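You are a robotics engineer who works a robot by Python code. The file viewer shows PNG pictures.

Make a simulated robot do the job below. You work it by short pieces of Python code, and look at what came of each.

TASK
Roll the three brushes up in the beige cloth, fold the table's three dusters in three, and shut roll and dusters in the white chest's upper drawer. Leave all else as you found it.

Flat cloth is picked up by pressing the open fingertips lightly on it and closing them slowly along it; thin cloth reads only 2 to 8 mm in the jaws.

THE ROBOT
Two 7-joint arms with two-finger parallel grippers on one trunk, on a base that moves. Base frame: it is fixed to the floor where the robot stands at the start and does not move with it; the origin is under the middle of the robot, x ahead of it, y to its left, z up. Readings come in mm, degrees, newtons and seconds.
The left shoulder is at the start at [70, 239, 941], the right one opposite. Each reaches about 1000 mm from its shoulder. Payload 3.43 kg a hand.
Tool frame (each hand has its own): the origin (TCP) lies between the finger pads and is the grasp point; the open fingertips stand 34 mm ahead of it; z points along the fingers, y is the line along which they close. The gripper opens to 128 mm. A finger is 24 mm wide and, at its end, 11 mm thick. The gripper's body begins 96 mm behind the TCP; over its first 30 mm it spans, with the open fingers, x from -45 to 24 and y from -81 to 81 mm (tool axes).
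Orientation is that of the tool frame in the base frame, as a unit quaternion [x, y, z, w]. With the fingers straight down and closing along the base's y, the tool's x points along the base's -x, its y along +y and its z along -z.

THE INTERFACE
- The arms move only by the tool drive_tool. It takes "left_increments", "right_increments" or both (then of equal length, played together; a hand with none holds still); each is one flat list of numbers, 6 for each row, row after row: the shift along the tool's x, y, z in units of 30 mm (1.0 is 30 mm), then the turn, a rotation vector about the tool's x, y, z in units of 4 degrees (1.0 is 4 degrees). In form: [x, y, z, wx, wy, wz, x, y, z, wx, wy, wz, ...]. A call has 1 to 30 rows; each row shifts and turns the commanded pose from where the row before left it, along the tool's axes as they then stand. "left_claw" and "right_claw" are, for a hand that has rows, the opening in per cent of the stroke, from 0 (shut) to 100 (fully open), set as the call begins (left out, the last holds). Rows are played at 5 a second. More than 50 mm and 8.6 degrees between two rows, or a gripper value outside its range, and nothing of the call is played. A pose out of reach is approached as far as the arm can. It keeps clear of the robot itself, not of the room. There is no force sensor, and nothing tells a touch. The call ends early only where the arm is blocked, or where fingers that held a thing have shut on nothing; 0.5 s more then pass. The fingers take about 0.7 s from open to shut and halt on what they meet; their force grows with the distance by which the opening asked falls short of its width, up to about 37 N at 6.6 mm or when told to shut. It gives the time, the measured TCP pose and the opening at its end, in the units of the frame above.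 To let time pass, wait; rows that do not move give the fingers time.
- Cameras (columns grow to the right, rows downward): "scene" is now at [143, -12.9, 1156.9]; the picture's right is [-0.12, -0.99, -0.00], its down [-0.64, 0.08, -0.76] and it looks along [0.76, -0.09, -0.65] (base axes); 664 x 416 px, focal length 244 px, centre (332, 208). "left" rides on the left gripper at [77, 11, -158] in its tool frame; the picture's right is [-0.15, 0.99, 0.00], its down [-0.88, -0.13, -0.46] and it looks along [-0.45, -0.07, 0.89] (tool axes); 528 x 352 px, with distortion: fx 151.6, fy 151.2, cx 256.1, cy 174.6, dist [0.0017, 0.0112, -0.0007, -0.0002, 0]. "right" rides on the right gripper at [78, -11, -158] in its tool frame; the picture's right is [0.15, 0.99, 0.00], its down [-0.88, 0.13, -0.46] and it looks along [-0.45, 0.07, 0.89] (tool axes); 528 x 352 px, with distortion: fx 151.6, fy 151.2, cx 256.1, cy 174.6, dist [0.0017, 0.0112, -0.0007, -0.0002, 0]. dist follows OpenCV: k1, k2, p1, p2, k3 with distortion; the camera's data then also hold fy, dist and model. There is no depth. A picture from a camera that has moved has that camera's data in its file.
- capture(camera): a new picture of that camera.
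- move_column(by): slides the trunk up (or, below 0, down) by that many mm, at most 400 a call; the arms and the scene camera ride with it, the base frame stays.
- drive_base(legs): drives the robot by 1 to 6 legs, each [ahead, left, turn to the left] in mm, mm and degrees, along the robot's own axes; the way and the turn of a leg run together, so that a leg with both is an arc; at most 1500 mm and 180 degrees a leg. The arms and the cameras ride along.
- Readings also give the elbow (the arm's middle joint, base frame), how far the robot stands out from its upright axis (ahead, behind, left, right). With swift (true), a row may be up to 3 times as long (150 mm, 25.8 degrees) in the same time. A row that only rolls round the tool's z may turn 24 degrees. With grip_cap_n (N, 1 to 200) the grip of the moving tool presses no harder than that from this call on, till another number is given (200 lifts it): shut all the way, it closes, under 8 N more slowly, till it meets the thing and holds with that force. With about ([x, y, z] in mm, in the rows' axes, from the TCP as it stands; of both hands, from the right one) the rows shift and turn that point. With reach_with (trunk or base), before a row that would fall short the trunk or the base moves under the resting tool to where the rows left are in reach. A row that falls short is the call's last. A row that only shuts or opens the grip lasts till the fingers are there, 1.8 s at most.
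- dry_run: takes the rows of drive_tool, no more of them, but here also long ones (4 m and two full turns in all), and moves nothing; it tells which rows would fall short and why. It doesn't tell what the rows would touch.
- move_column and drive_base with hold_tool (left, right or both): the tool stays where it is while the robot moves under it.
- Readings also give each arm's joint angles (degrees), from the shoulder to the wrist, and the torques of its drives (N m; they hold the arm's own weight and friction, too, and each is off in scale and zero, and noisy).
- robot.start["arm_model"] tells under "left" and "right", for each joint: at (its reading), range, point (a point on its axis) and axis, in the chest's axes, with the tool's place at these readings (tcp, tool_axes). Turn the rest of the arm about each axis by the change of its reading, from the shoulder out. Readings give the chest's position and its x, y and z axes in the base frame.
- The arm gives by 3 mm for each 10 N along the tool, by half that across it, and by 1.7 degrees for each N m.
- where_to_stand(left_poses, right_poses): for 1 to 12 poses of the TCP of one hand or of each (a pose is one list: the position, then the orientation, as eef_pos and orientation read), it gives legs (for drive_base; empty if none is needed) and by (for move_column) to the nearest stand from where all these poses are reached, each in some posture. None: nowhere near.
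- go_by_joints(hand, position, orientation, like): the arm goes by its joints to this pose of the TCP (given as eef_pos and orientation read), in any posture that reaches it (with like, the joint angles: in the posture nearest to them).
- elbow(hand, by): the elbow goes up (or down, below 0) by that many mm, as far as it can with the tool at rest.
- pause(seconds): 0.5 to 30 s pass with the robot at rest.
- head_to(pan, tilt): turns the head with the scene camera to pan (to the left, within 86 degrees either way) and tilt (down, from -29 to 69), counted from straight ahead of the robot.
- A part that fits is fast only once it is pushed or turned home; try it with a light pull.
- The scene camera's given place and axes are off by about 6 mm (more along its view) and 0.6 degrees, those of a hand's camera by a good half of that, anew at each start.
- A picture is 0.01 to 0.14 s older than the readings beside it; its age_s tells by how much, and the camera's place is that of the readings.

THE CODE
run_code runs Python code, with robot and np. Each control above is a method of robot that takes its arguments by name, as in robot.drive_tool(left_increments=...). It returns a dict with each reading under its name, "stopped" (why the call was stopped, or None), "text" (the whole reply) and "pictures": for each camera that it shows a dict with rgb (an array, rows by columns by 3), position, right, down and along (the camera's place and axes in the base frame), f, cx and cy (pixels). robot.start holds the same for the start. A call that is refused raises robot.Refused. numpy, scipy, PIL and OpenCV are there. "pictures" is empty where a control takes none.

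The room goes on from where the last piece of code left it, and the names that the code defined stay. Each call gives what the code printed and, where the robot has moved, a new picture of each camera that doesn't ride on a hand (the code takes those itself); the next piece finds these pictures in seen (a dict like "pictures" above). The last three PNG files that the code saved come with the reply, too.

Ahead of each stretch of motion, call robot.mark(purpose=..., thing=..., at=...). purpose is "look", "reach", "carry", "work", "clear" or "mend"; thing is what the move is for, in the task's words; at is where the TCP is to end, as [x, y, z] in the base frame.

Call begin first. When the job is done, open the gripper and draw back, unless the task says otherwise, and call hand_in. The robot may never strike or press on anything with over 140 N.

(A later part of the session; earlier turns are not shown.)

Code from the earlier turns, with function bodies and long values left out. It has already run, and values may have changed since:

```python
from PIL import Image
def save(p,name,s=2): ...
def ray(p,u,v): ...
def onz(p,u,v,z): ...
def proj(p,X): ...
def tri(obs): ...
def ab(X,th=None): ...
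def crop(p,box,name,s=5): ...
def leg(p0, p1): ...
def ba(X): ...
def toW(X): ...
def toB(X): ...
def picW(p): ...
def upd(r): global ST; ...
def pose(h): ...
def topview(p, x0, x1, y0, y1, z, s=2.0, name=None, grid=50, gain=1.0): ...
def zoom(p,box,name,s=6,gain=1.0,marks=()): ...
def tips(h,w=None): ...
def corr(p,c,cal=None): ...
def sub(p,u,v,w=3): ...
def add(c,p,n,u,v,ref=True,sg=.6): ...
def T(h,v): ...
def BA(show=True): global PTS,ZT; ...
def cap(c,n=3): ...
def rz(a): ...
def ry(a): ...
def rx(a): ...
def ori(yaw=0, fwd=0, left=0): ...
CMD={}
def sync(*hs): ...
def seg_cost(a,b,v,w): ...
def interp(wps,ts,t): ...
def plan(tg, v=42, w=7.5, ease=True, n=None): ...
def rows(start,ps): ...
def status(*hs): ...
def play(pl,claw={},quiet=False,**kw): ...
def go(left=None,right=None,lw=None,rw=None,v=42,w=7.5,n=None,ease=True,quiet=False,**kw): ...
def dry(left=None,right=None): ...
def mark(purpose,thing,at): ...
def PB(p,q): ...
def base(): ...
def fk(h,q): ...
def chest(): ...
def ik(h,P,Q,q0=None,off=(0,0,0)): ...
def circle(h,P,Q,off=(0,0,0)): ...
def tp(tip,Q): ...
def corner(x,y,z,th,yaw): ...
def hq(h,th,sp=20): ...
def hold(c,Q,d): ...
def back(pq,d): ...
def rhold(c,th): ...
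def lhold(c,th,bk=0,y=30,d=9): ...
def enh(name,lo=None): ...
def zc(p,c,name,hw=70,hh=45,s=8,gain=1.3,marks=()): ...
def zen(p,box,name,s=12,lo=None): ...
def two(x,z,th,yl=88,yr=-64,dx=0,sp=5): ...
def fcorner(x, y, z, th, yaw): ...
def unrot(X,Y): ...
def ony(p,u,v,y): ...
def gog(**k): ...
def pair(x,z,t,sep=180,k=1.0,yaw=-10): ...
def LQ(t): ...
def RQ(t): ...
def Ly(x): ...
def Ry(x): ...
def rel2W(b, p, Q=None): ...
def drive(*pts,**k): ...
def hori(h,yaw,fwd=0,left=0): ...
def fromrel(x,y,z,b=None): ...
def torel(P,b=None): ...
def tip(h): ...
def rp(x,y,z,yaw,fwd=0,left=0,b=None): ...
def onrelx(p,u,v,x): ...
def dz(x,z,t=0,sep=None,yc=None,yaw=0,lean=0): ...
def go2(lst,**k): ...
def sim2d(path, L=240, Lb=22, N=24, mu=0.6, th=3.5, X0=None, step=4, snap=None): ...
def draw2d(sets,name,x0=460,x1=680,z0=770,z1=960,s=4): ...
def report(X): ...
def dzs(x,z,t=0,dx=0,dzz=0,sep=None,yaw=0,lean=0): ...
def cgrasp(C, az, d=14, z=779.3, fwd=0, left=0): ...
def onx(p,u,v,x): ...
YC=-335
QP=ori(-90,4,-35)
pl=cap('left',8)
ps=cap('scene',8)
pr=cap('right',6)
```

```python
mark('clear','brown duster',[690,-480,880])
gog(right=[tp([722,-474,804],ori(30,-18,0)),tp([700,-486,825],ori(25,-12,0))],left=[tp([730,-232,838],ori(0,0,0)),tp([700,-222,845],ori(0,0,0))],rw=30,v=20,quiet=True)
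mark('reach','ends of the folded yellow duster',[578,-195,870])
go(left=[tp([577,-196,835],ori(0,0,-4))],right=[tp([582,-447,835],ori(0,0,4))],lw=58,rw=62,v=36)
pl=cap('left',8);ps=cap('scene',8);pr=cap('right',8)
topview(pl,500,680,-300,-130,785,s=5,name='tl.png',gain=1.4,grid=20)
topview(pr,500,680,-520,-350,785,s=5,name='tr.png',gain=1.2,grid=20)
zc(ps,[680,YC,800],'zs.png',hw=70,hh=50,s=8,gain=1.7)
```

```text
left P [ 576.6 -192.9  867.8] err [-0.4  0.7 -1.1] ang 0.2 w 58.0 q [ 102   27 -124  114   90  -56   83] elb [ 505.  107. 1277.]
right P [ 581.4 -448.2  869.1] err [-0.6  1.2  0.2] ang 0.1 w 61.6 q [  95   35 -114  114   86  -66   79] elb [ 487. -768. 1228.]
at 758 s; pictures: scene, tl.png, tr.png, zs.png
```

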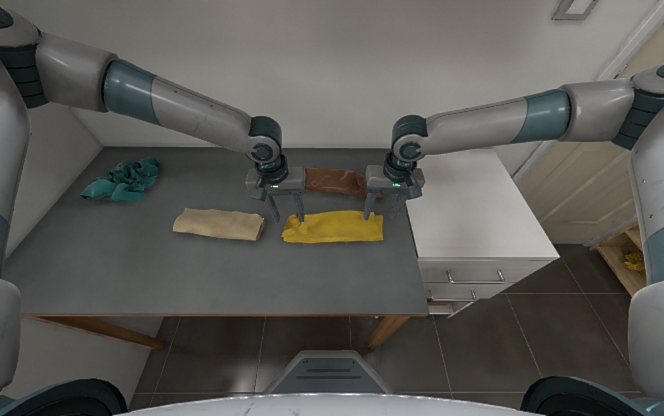

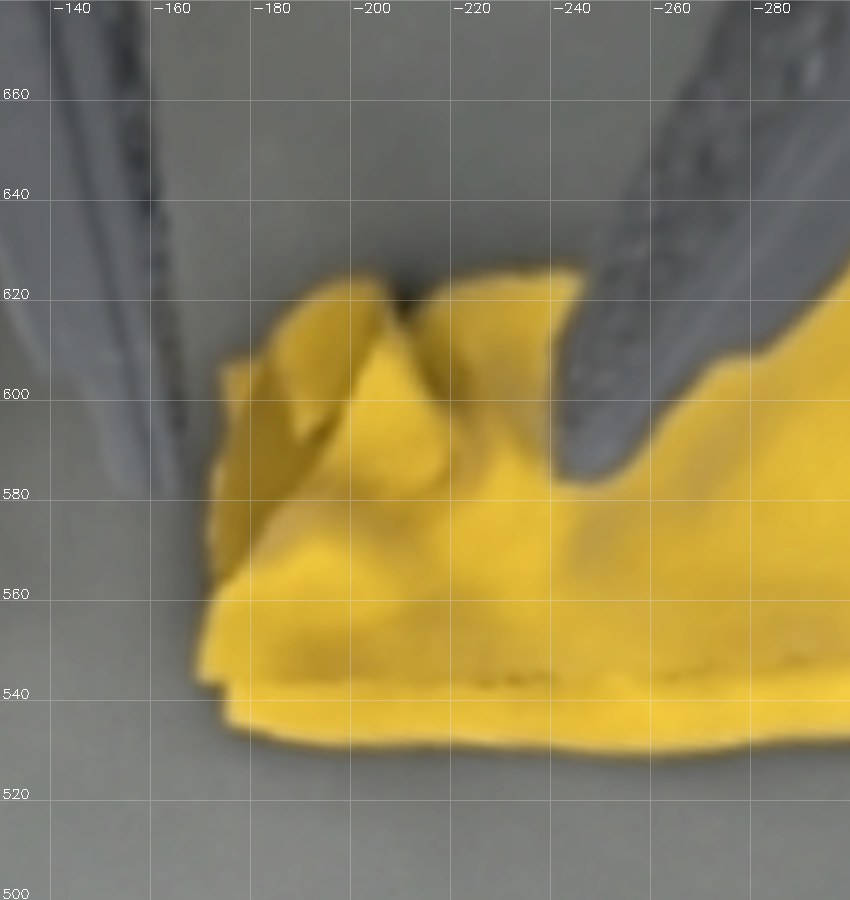

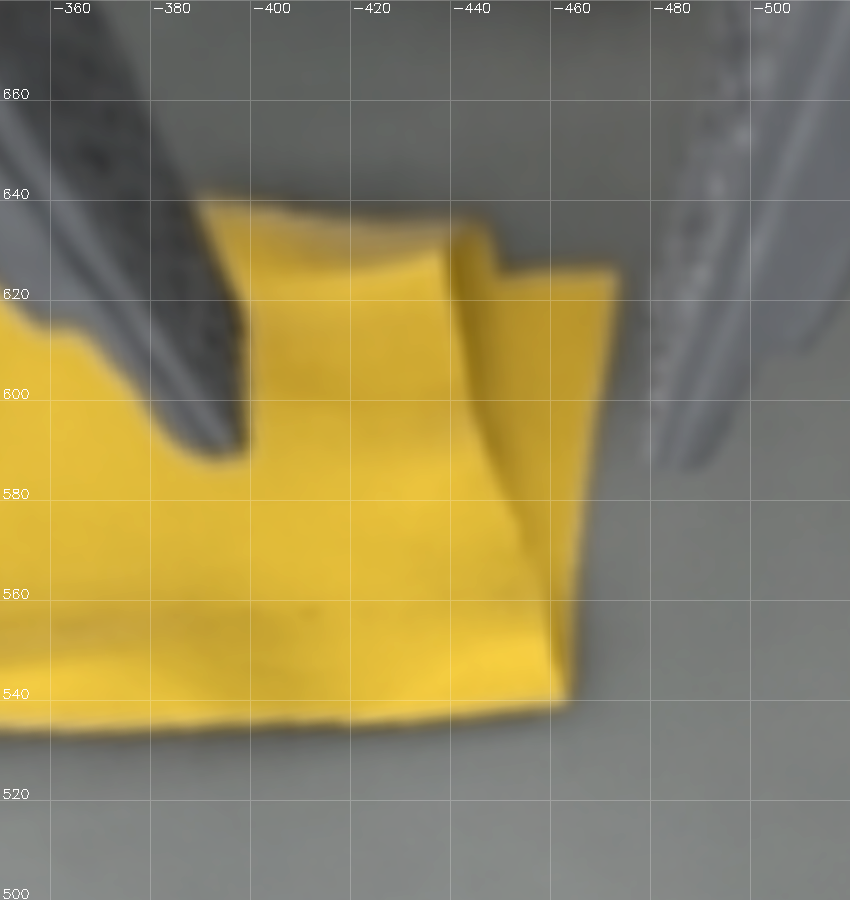

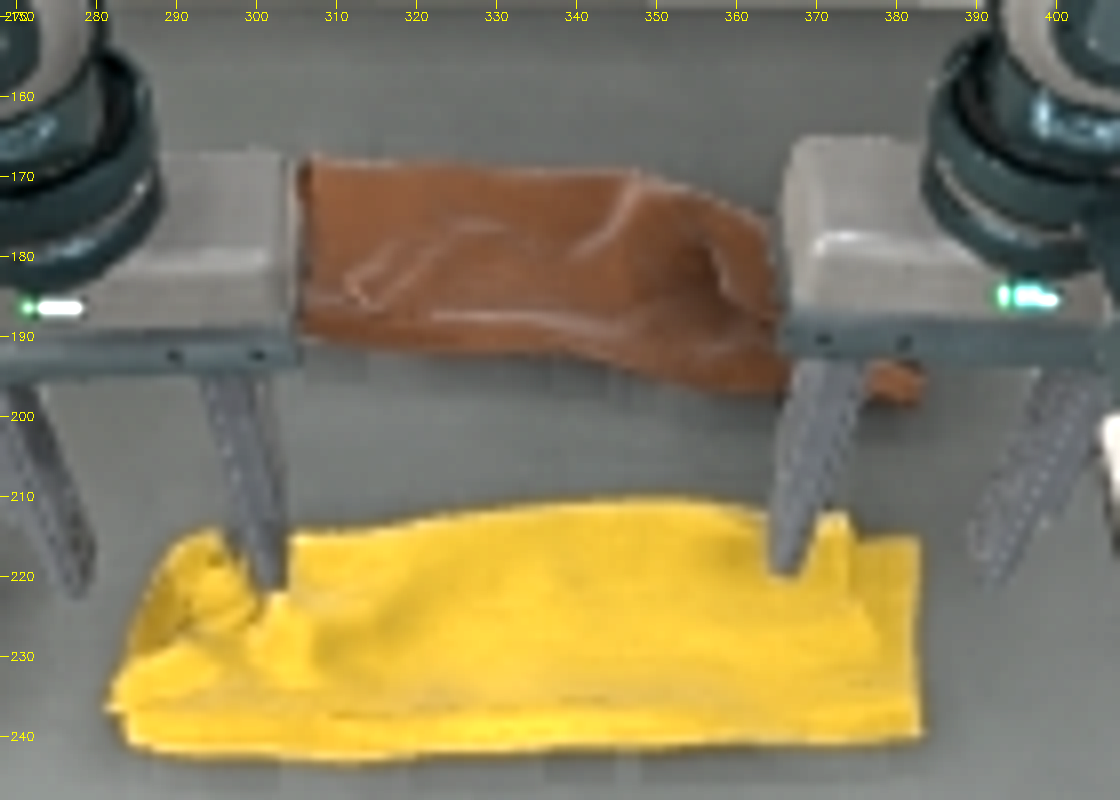

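```python
QLe=ori(0,0,-4);QRe=ori(0,0,4)
go(left=[tp([574,-196,780.6],QLe)],right=[tp([579,-442,780.2],QRe)],v=20)
gog(left=[tp([574,-209,780.4],QLe)],right=[tp([579,-428,780.0],QRe)],lw=32,rw=34,n=2,ease=False,grip_cap_n=20)
pl=cap('left',4);pr=cap('right',4)
a=topview(pl,510,660,-280,-150,788,s=4,name='tl.png',gain=1.4,grid=20);b=topview(pr,510,660,-500,-370,788,s=4,name='tr.png',gain=1.2,grid=20)
def side(names,out):
    ims=[np.array(Image.open(n)) for n in names];h=max(i.shape[0] for i in ims)
    Image.fromarray(np.hstack([np.pad(i,((0,h-i.shape[0]),(0,6),(0,0))) for i in ims])).save(out)
    import os
    for n in names:os.remove(n)
side(['tl.png','tr.png'],'t1.png')
gog(left=[tp([574,-219,780.8],QLe)],right=[tp([579,-417,780.4],QRe)],lw=0,rw=0,n=3,ease=False,grip_cap_n=9)
pl=cap('left',4);pr=cap('right',4);ps=cap('scene',6)
a=topview(pl,510,660,-280,-150,788,s=4,name='tl.png',gain=1.4,grid=20);b=topview(pr,510,660,-500,-370,788,s=4,name='tr.png',gain=1.2,grid=20)
side(['tl.png','tr.png'],'t2.png')
zc(ps,[580,-320,800],'zs.png',hw=70,hh=35,s=8,gain=1.5)
```

```text
left P [ 573.8 -193.7  816.7] err [-0.2 -0.1  2.2] ang 0.4 w 57.8 q [  98   26 -127  111   84  -53   85] elb [ 514.   97. 1243.]
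right P [ 578.9 -443.6  816.2] err [-0.1  0.8  2.1] ang 0.3 w 61.6 q [  89   34 -115  112   80  -63   80] elb [ 493. -756. 1192.]
left P [ 573.9 -204.   815.8] err [-0.1  2.6  1.5] ang 1.0 w 38.4 q [  97   24 -126  110   84  -54   86] elb [ 519.   85. 1241.]
right P [ 578.4 -430.   815.3] err [-0.6  0.3  1.4] ang 0.8 w 39.3 q [  89   32 -115  111   80  -64   82] elb [ 500. -743. 1190.]
left P [ 574.  -215.7  815.5] err [0.  1.  0.8] ang 0.4 w 18.0 q [  97   23 -125  110   84  -54   87] elb [ 522.   78. 1239.]
right P [ 578.7 -417.8  815.6] err [-0.3  1.5  1.3] ang 0.2 w 16.3 q [  89   30 -114  111   80  -64   82] elb [ 504. -736. 1188.]
at 762 s; pictures: scene, t1.png, t2.png, zs.png
```

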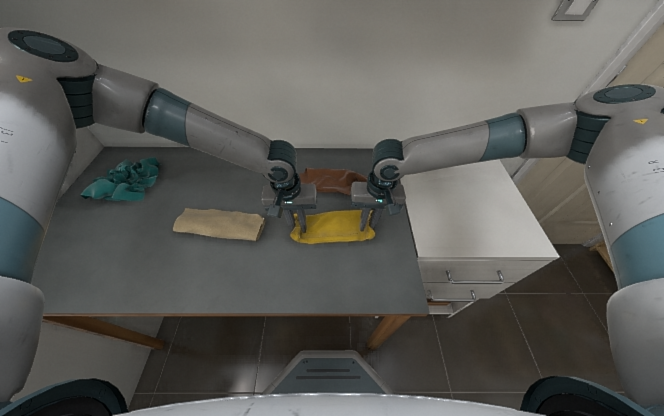

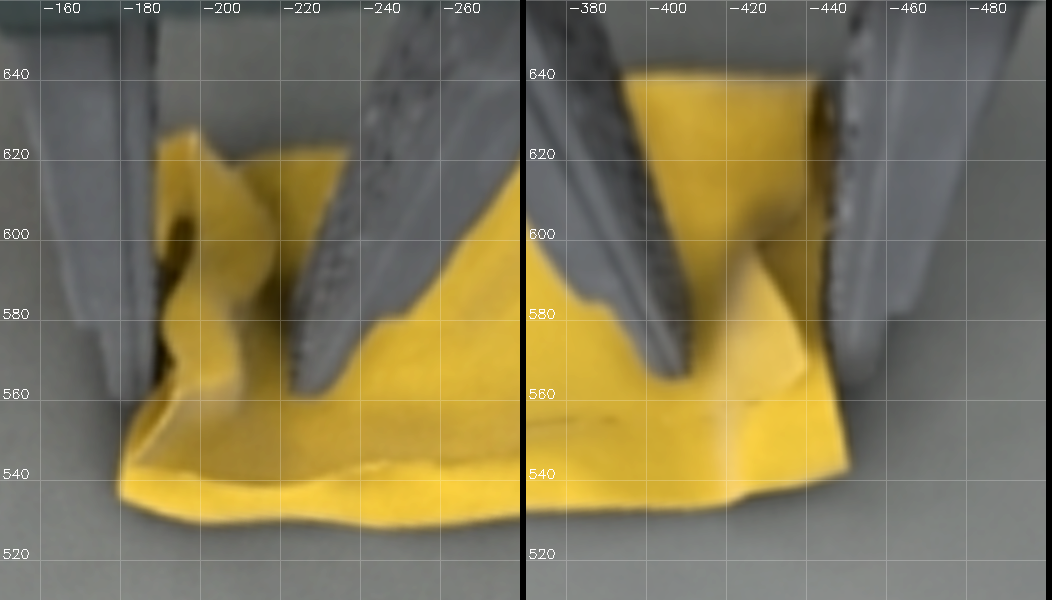

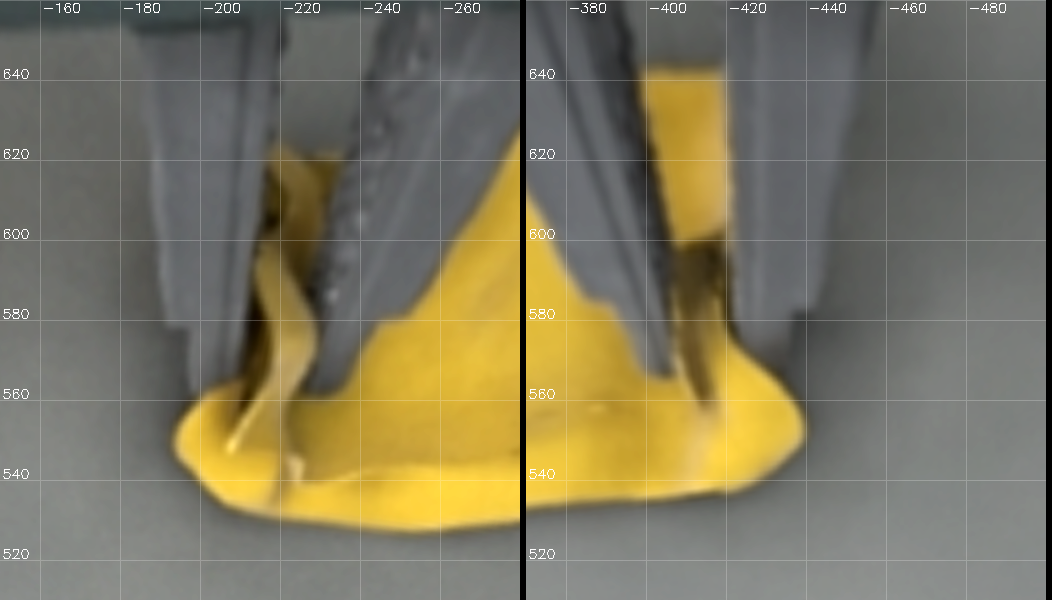

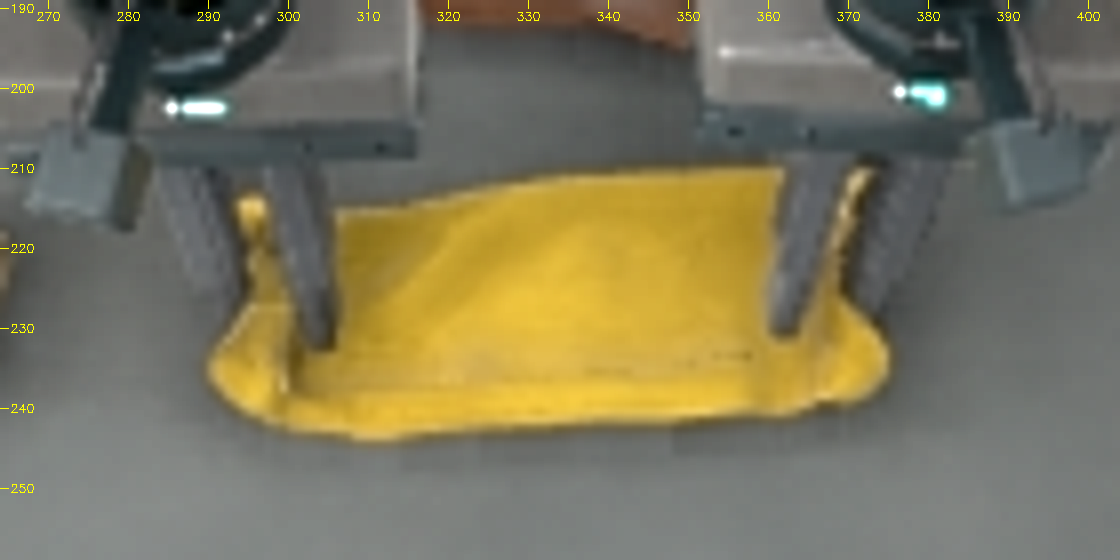

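```python
gog(left=[tp([574,-219,782.5],QLe)],right=[tp([579,-417,782],QRe)],n=4,ease=False)
mark('carry','folded yellow duster',[420,-318,830])
gog(left=[tp([570,-219,830],QLe)],right=[tp([575,-417,830],QRe)],v=14)
pl=cap('left',4);pr=cap('right',4);ps=cap('scene',6)
zc(ps,[570,-320,820],'zs.png',hw=70,hh=38,s=8,gain=1.5)
zoom(pl,(205,90,345,215),'zl.png',4,1.4);zoom(pr,(170,90,310,215),'zr.png',4,1.2);side(['zl.png','zr.png'],'t2.png')
```

```text
left P [ 573.9 -215.7  815.8] err [-0.1  0.9 -0.6] ang 0.2 w 6.9 q [  97   23 -125  110   84  -53   86] elb [ 520.   81. 1238.]
right P [ 578.8 -417.7  816.5] err [-0.2  1.7  0.6] ang 0.2 w 3.3 q [  89   31 -114  111   80  -64   83] elb [ 503. -737. 1188.]
left P [ 569.8 -216.3  862.5] err [-0.2  0.4 -1.4] ang 0.2 w 4.3 q [ 101   24 -124  114   88  -56   86] elb [ 514.   87. 1272.]
right P [ 574.5 -417.9  863.5] err [-0.5  1.5 -0.4] ang 0.2 w 3.3 q [  93   32 -113  114   84  -66   83] elb [ 501. -744. 1221.]
at 765 s; pictures: scene, zs.png, t2.png
```

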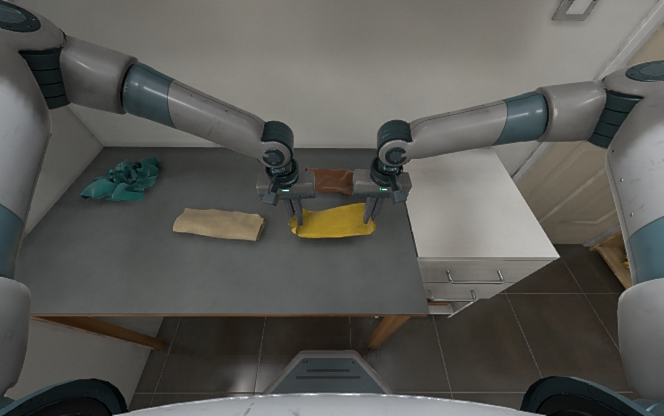

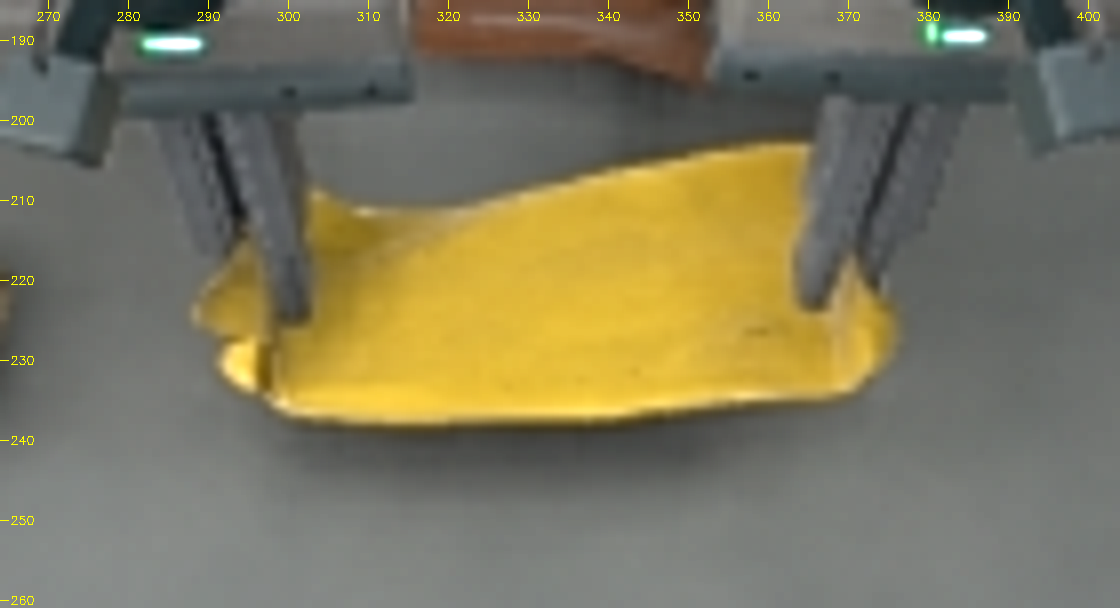

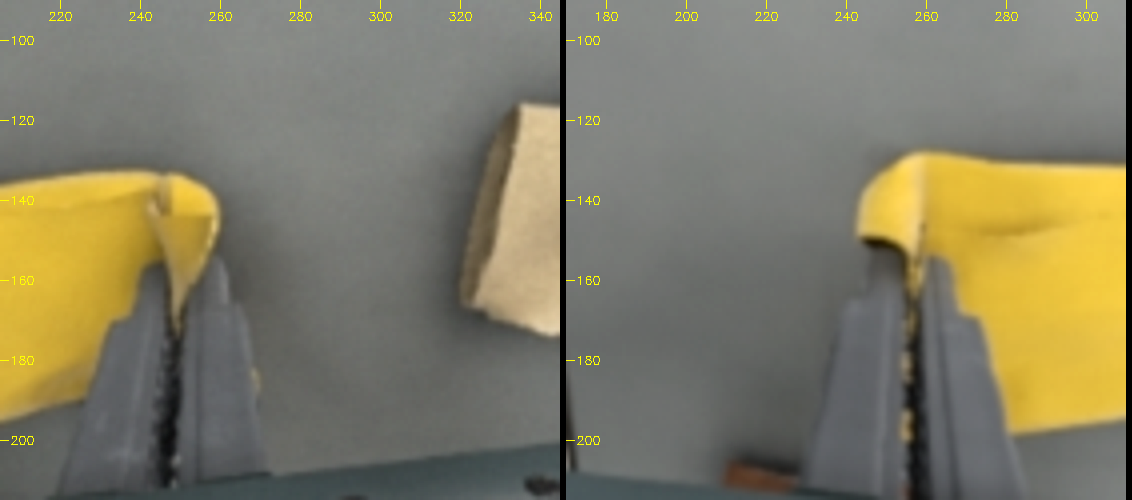

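```python
dry(left=[tp([500,-219,800],QLe),tp([500,-219,783],QLe)],right=[tp([505,-417,800],QRe),tp([505,-417,783],QRe)])
zoom(ps,(280,195,385,250),'zs.png',10,1.5)
```

```text
every row is in reach
at 765 s; pictures: scene, zs.png
```

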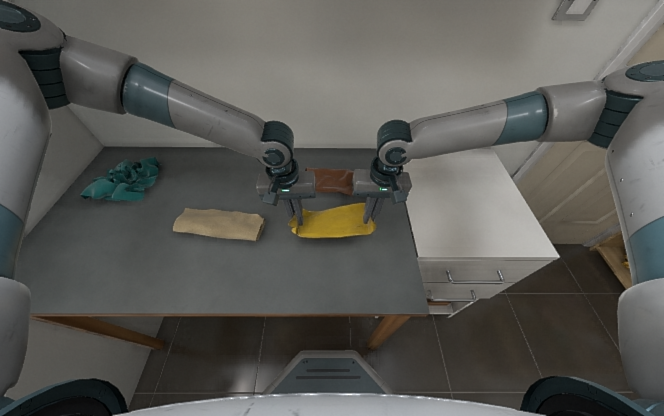

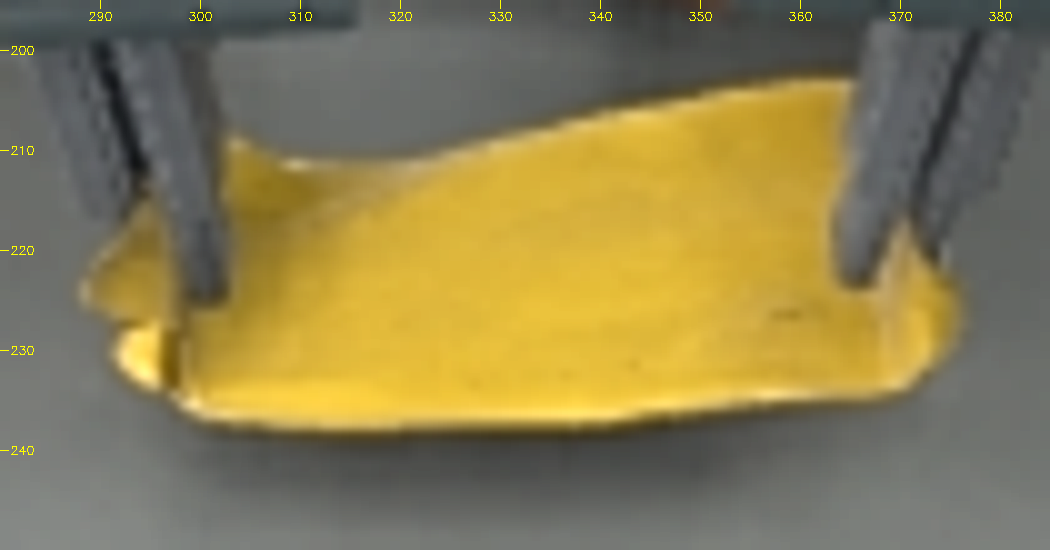

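```python
gog(left=[tp([535,-218,805],QLe),tp([498,-218,784],QLe)],right=[tp([540,-418,805],QRe),tp([503,-418,783.5],QRe)],v=14,quiet=True)
mark('clear','folded yellow duster',[500,-165,830])
gog(left=[tp([498,-192,785.5],QLe)],right=[tp([503,-444,785],QRe)],lw=56,rw=56,n=3,ease=False,grip_cap_n=30)
pl=cap('left',4);pr=cap('right',4);ps=cap('scene',6)
a=topview(pl,430,580,-280,-150,788,s=4,name='tl.png',gain=1.4,grid=20);b=topview(pr,430,580,-500,-370,788,s=4,name='tr.png',gain=1.2,grid=20)
side(['tl.png','tr.png'],'t2.png')
zc(ps,[500,-320,800],'zs.png',hw=75,hh=35,s=8,gain=1.5)
```

```text
left P [ 497.3 -189.1  818.1] err [-0.7  0.6 -1.3] ang 0.2 w 55.6 q [  95   29 -125  125   73  -57   99] elb [ 505.  119. 1227.]
right P [ 502.1 -445.3  818.7] err [-0.9  1.1 -0.2] ang 0.2 w 55.8 q [  89   36 -117  126   72  -64   93] elb [ 484. -773. 1190.]
at 768 s; pictures: scene, t2.png, zs.png
```

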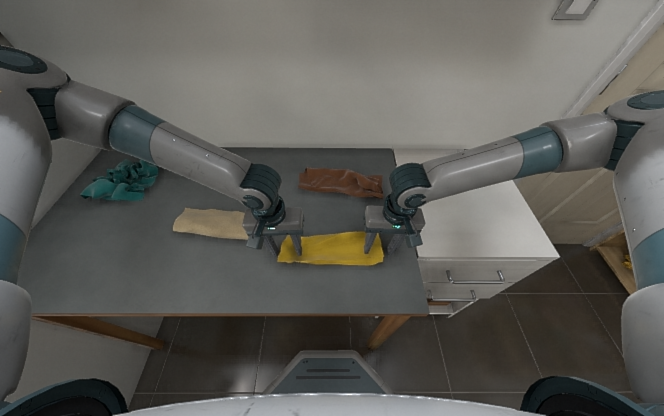

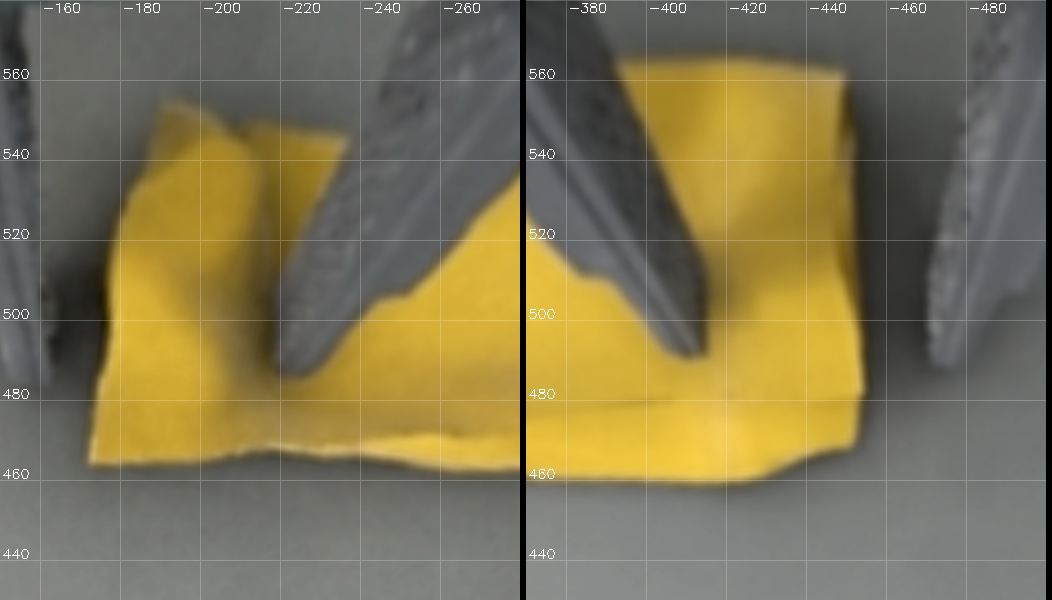

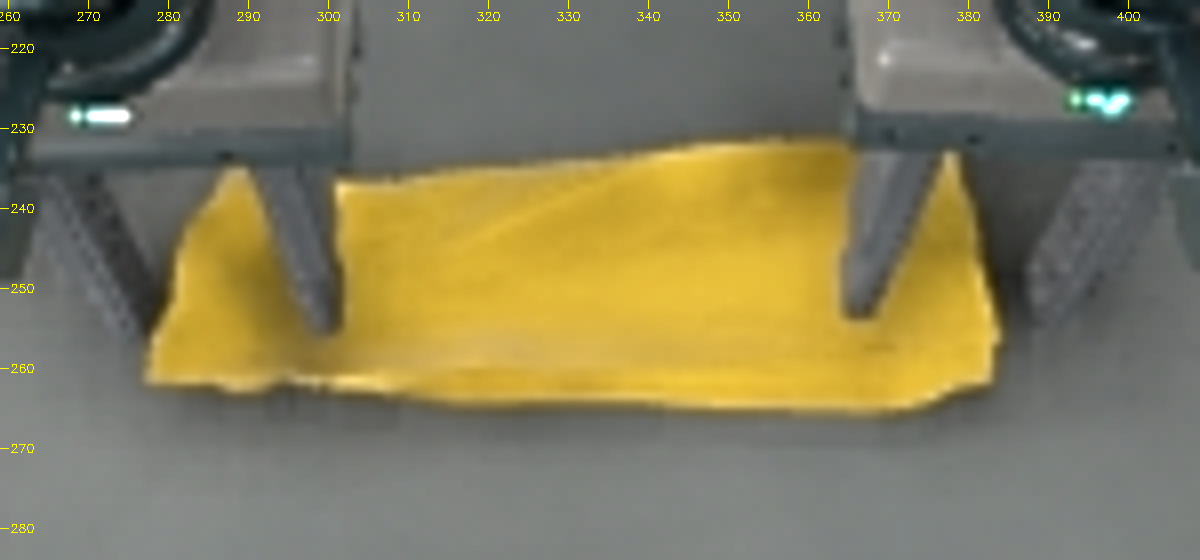

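```python
go(left=[tp([498,-160,787],QLe),tp([500,-150,805],QLe),tp([600,-200,870],ori(-20,0,0))],right=[tp([503,-478,786.5],QRe),tp([505,-486,805],QRe),tp([605,-465,870],ori(20,0,0))],v=24,quiet=True)
pl=cap('left',6);pr=cap('right',6);ps=cap('scene',6)
a=topview(pl,430,600,-300,-140,788,s=4,name='tl.png',gain=1.4,grid=20);b=topview(pr,430,600,-510,-350,788,s=4,name='tr.png',gain=1.2,grid=20)
side(['tl.png','tr.png'],'t2.png')
zc(ps,[500,-320,800],'zs.png',hw=75,hh=30,s=8,gain=1.5)
a=topview(pl,680,860,-330,-170,788,s=4,name='tl.png',gain=1.9,grid=20);b=topview(pr,680,860,-510,-350,788,s=4,name='tr.png',gain=1.7,grid=20)
side(['tl.png','tr.png'],'t3.png')
```

```text
at 771 s; pictures: scene, t2.png, zs.png, t3.png
```

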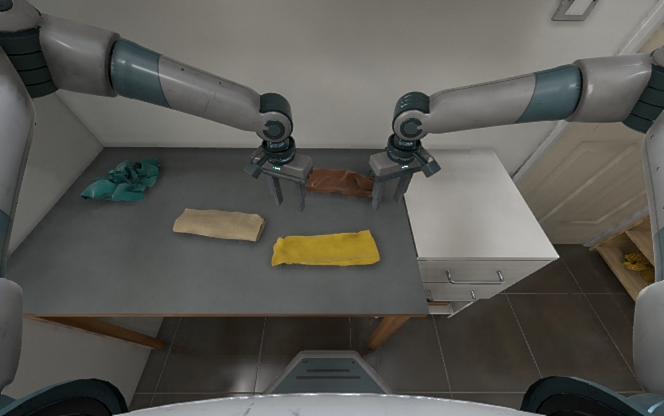

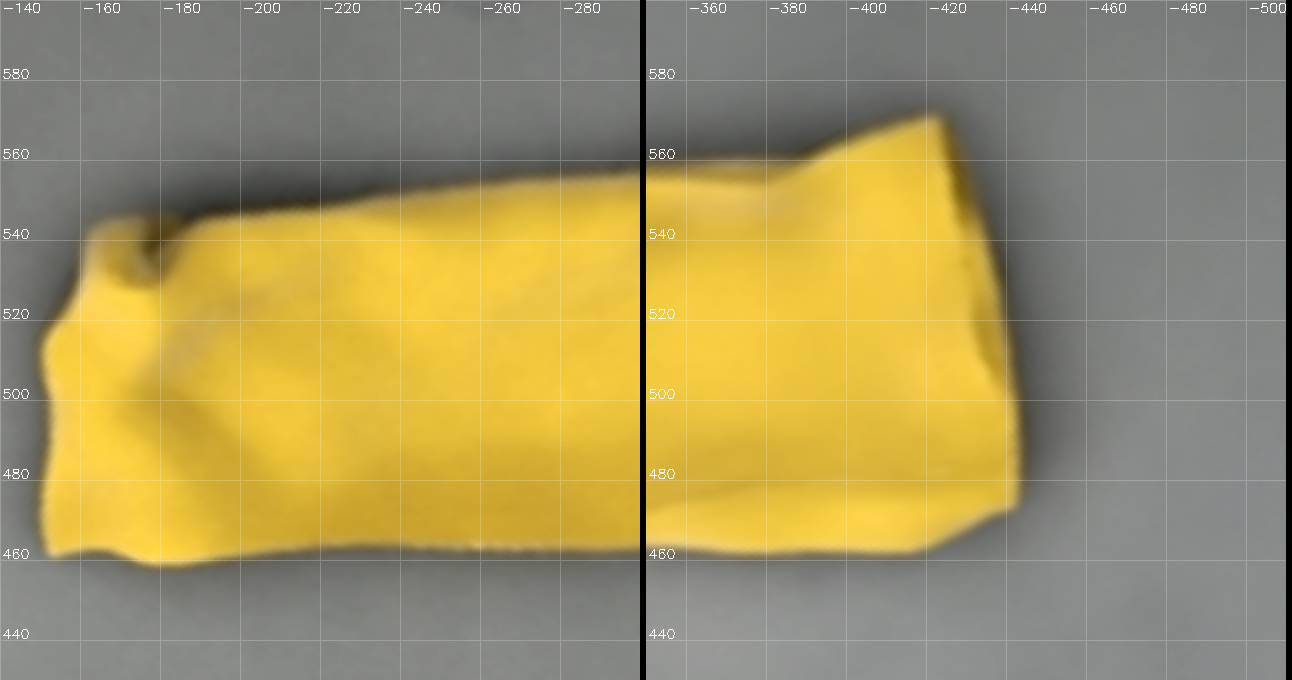

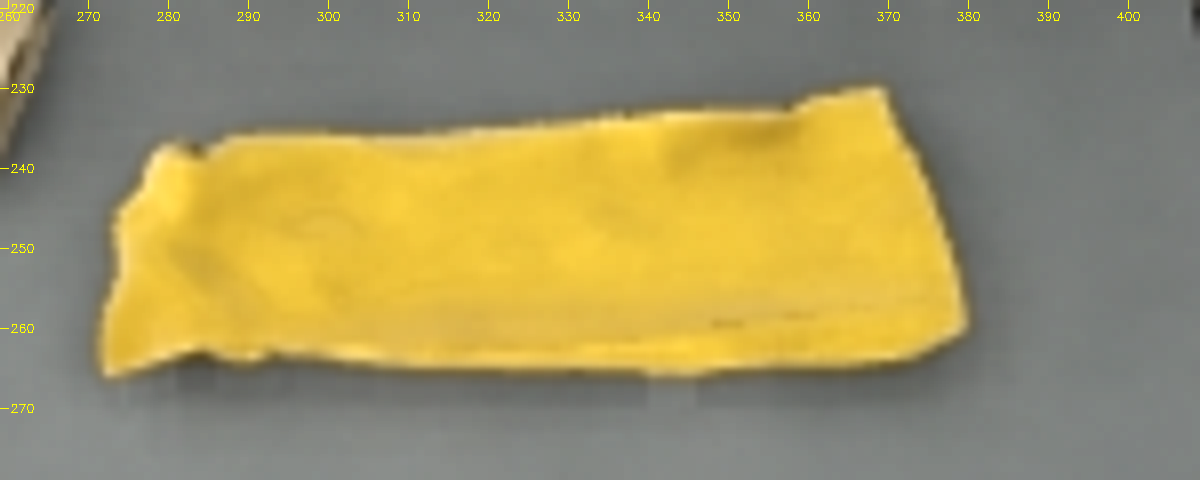

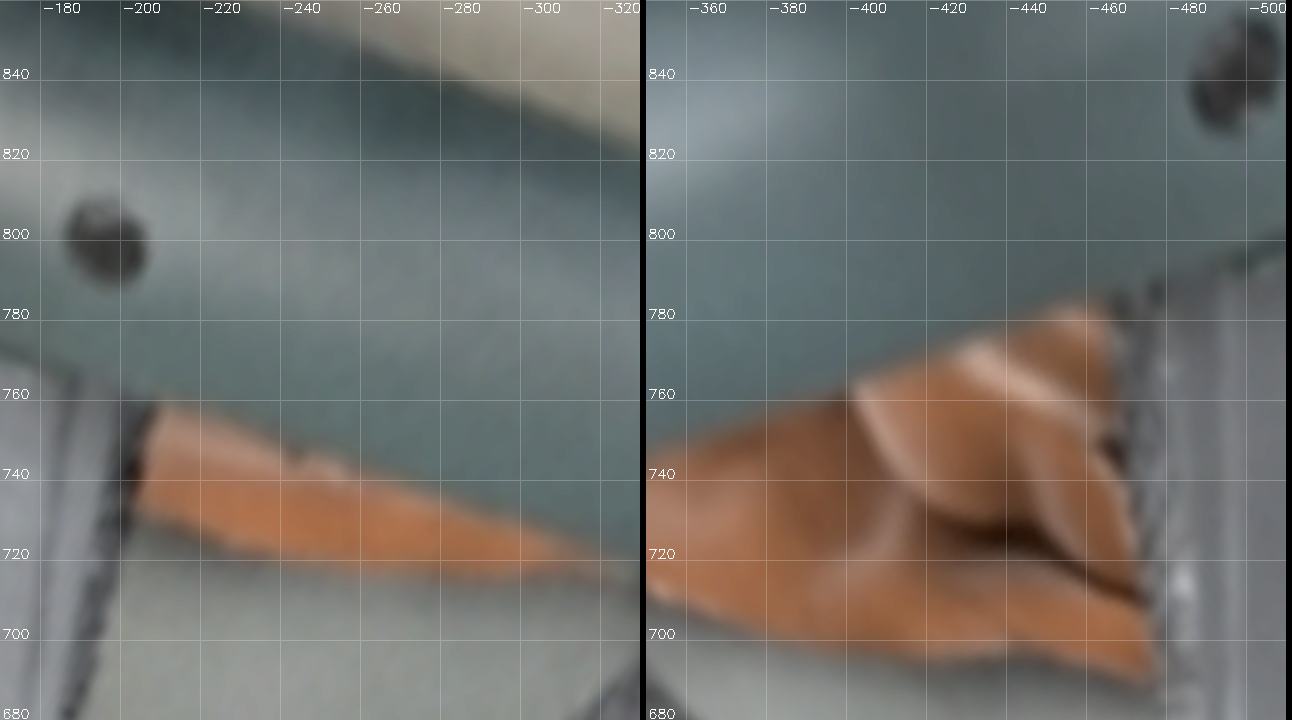

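```python
mark('mend','brown duster: far corners',[785,-195,870])
go(left=[tp([783,-195,835],ori(-90,2,0))],right=[tp([781,-480,835],ori(90,2,0))],lw=46,rw=46,v=36,w=8.4)
pl=cap('left',8);pr=cap('right',8);ps=cap('scene',6)
a=topview(pl,700,860,-290,-160,781,s=5,name='tl.png',gain=1.9,grid=20);b=topview(pr,680,840,-520,-400,781,s=5,name='tr.png',gain=1.7,grid=20)
side(['tl.png','tr.png'],'t3.png')
zc(ps,[760,-340,800],'zs.png',hw=60,hh=30,s=9,gain=1.9)
```

```text
left P [ 781.9 -193.8  867.2] err [ 0.1  1.2 -1.8] ang 0.2 w 47.7 q [  93   16 -114   69  100  -68  -40] elb [ 537.   28. 1220.]
right P [ 780.  -478.9  869. ] err [0.2 1.1 0. ] ang 0.3 w 45.6 q [  92   24 -110   72   96  -71  -43] elb [ 524. -691. 1209.]
at 773 s; pictures: scene, t3.png, zs.png
```

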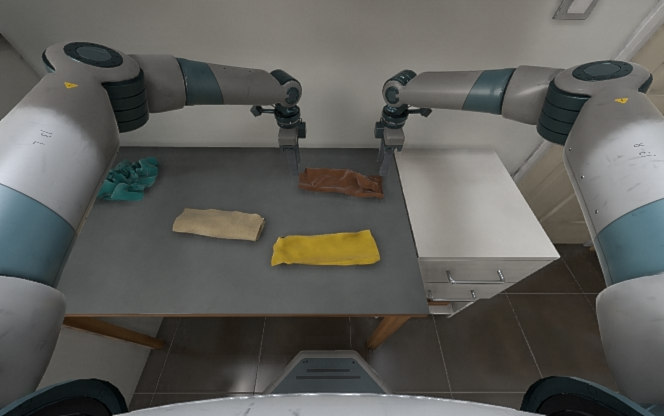

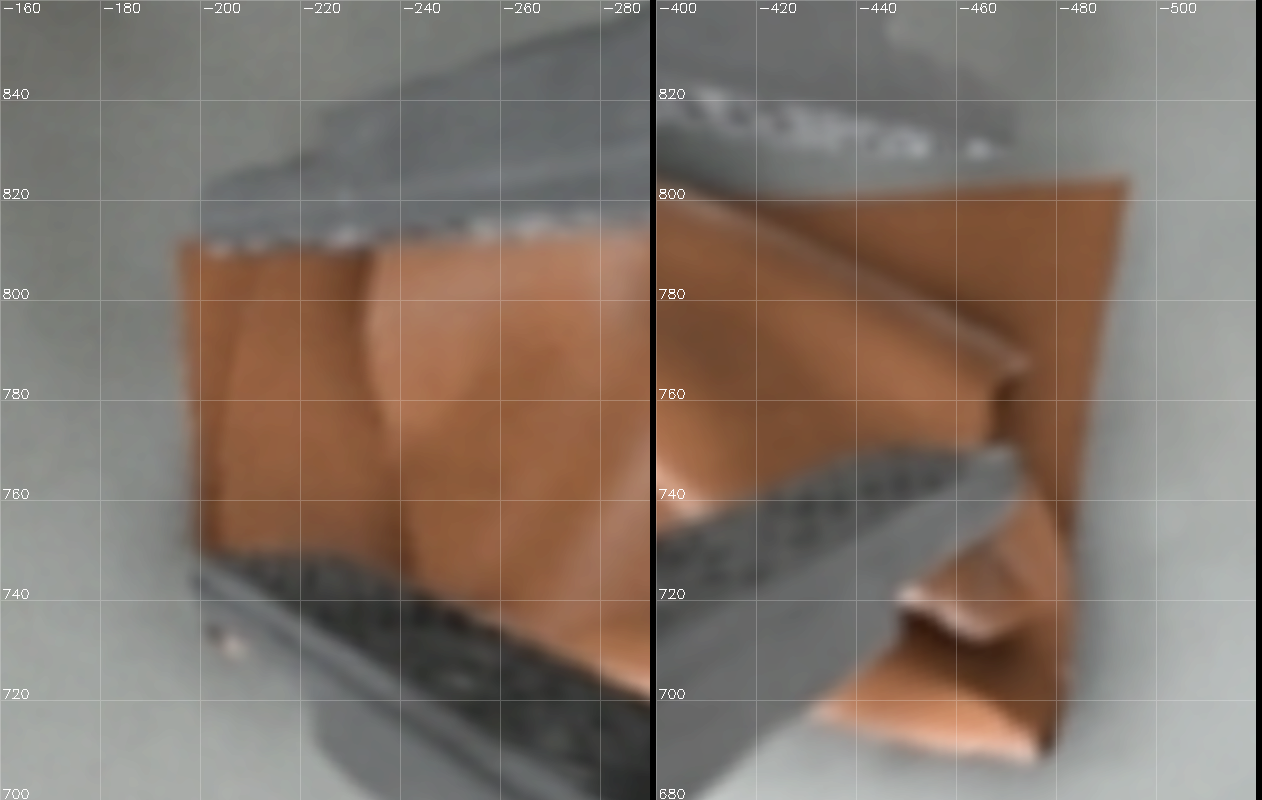

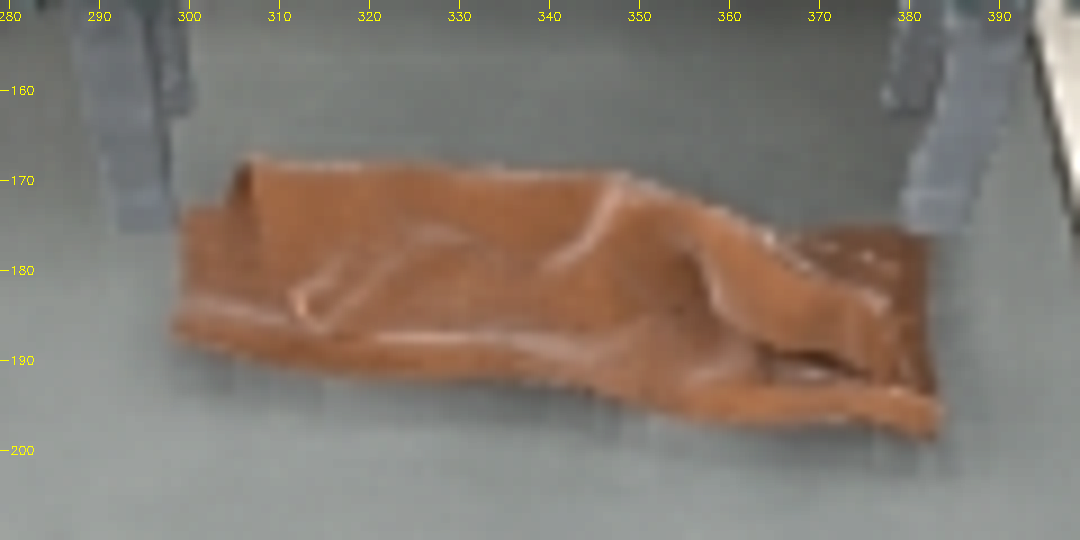

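```python
mark('mend','brown duster: square the far crease',[810,-241,818])
QL=ori(-90,0,0);QR=ori(64,0,0)
go(left=[tp([812,-241,815],QL),tp([812,-241,785.3],QL)],right=[tp([764,-449,818],QR),tp([764,-449,784.5],QR)],lw=42,rw=42,v=20)
pl=cap('left',4);pr=cap('right',4)
a=topview(pl,740,870,-290,-170,785,s=4,name='tl.png',gain=1.9,grid=20);b=topview(pr,700,830,-520,-400,785,s=4,name='tr.png',gain=1.7,grid=20)
side(['tl.png','tr.png'],'t1.png')
gog(left=[tp([807,-241,785.3],QL)],right=[tp([764,-449,784.5],QR)],lw=0,rw=0,n=5,ease=False,grip_cap_n=10)
pl=cap('left',4);pr=cap('right',4);ps=cap('scene',6)
a=topview(pl,740,870,-290,-170,785,s=4,name='tl.png',gain=1.9,grid=20);b=topview(pr,700,830,-520,-400,785,s=4,name='tr.png',gain=1.7,grid=20)
side(['tl.png','tr.png'],'t2.png')
zc(ps,[760,-340,800],'zs.png',hw=60,hh=30,s=9,gain=1.9)
```

```text
left P [ 812.8 -241.   817.9] err [ 0.8  0.  -1.4] ang 0.2 w 41.7 q [  86    5 -112   48  102  -70  -49] elb [ 544.  -55. 1164.]
right P [ 764.1 -448.5  818.8] err [0.1 0.5 0.3] ang 0.0 w 41.5 q [  88   20 -112   71   96  -68  -14] elb [ 531. -666. 1184.]
left P [ 807.9 -241.   817.8] err [ 0.9  0.  -1.5] ang 0.1 w 11.7 q [  86    6 -112   49  102  -70  -48] elb [ 545.  -50. 1165.]
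right P [ 764.1 -447.4  821.1] err [0.1 1.6 2.6] ang 0.3 w 5.0 q [  88   21 -112   71   96  -68  -14] elb [ 531. -666. 1184.]
at 779 s; pictures: scene, t1.png, t2.png, zs.png
```

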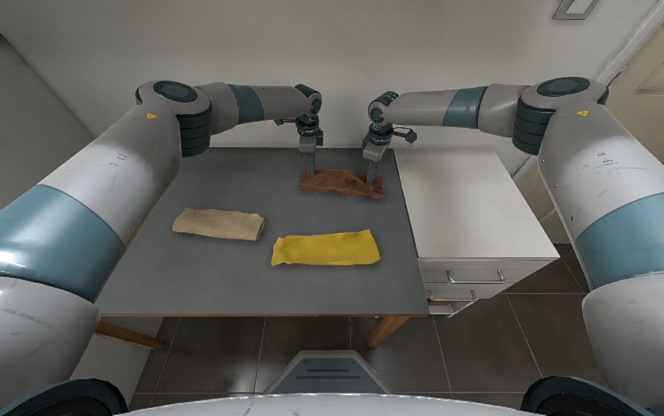

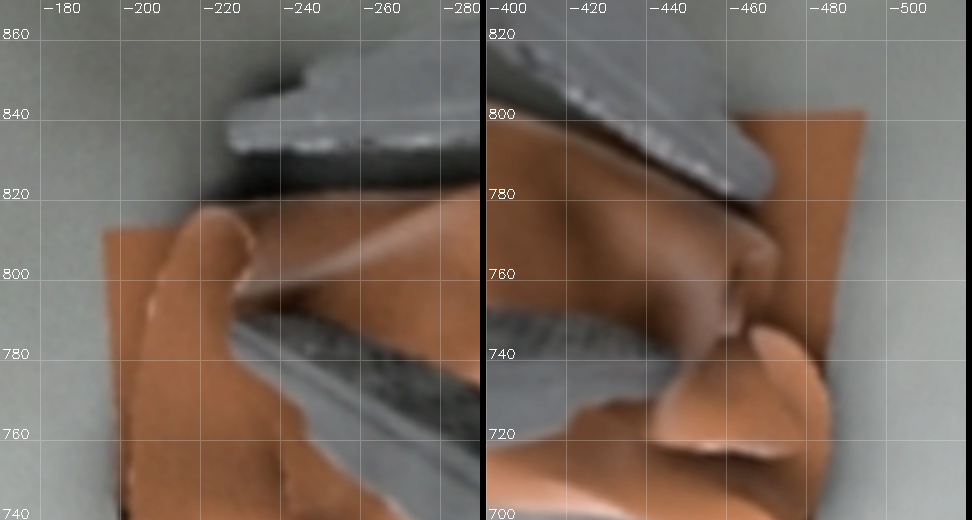

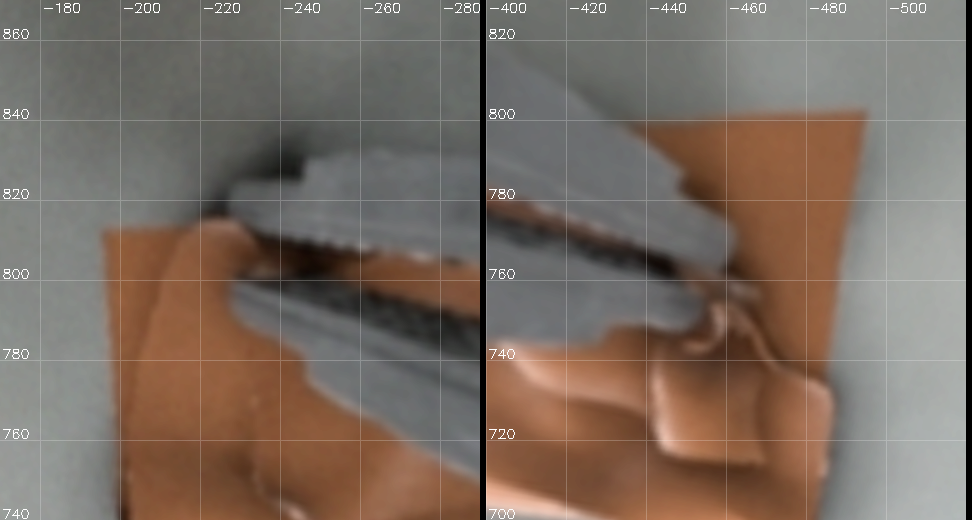

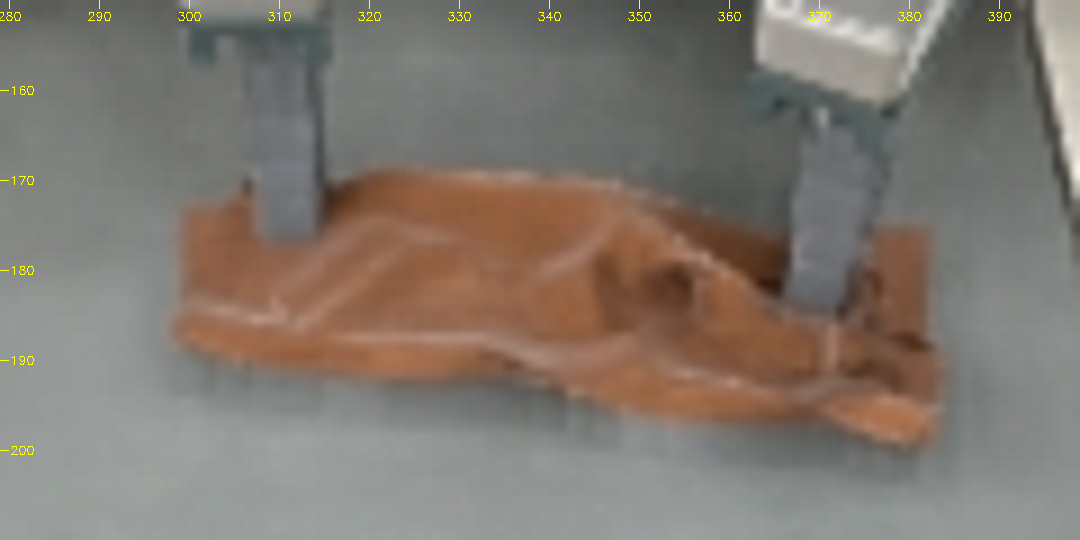

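```python
gog(left=[CMD['left']],right=[CMD['right']],n=2,grip_cap_n=12)
gog(left=[tp([803,-234,796],QL),tp([794,-218,793],QL)],right=[tp([770,-451,797],ori(72,0,0)),tp([785,-458,794],ori(87,0,0))],v=8,w=5)
pl=cap('left',4);pr=cap('right',4);ps=cap('scene',6)
a=topview(pl,700,850,-290,-170,785,s=4,name='tl.png',gain=1.9,grid=20);b=topview(pr,680,830,-520,-400,785,s=4,name='tr.png',gain=1.7,grid=20)
side(['tl.png','tr.png'],'t2.png')
zc(ps,[760,-340,800],'zs.png',hw=60,hh=30,s=9,gain=1.9)
```

```text
left P [ 807.2 -240.9  817.8] err [ 0.2  0.1 -1.5] ang 0.3 w 10.9 q [  86    6 -112   50  101  -70  -47] elb [ 545.  -48. 1167.]
right P [ 764.1 -447.4  821.1] err [0.1 1.6 2.6] ang 0.3 w 5.0 q [  88   21 -112   71   96  -68  -14] elb [ 531. -666. 1184.]
left P [ 794.3 -219.4  825.9] err [ 0.3 -1.4 -1.1] ang 0.4 w 10.7 q [  88   11 -114   58  101  -68  -44] elb [ 544.  -15. 1183.]
right P [ 784.7 -455.9  828.2] err [-0.3  2.1  0.2] ang 0.3 w 3.3 q [  87   20 -110   65   96  -70  -42] elb [ 532. -659. 1179.]
at 782 s; pictures: scene, t2.png, zs.png
```

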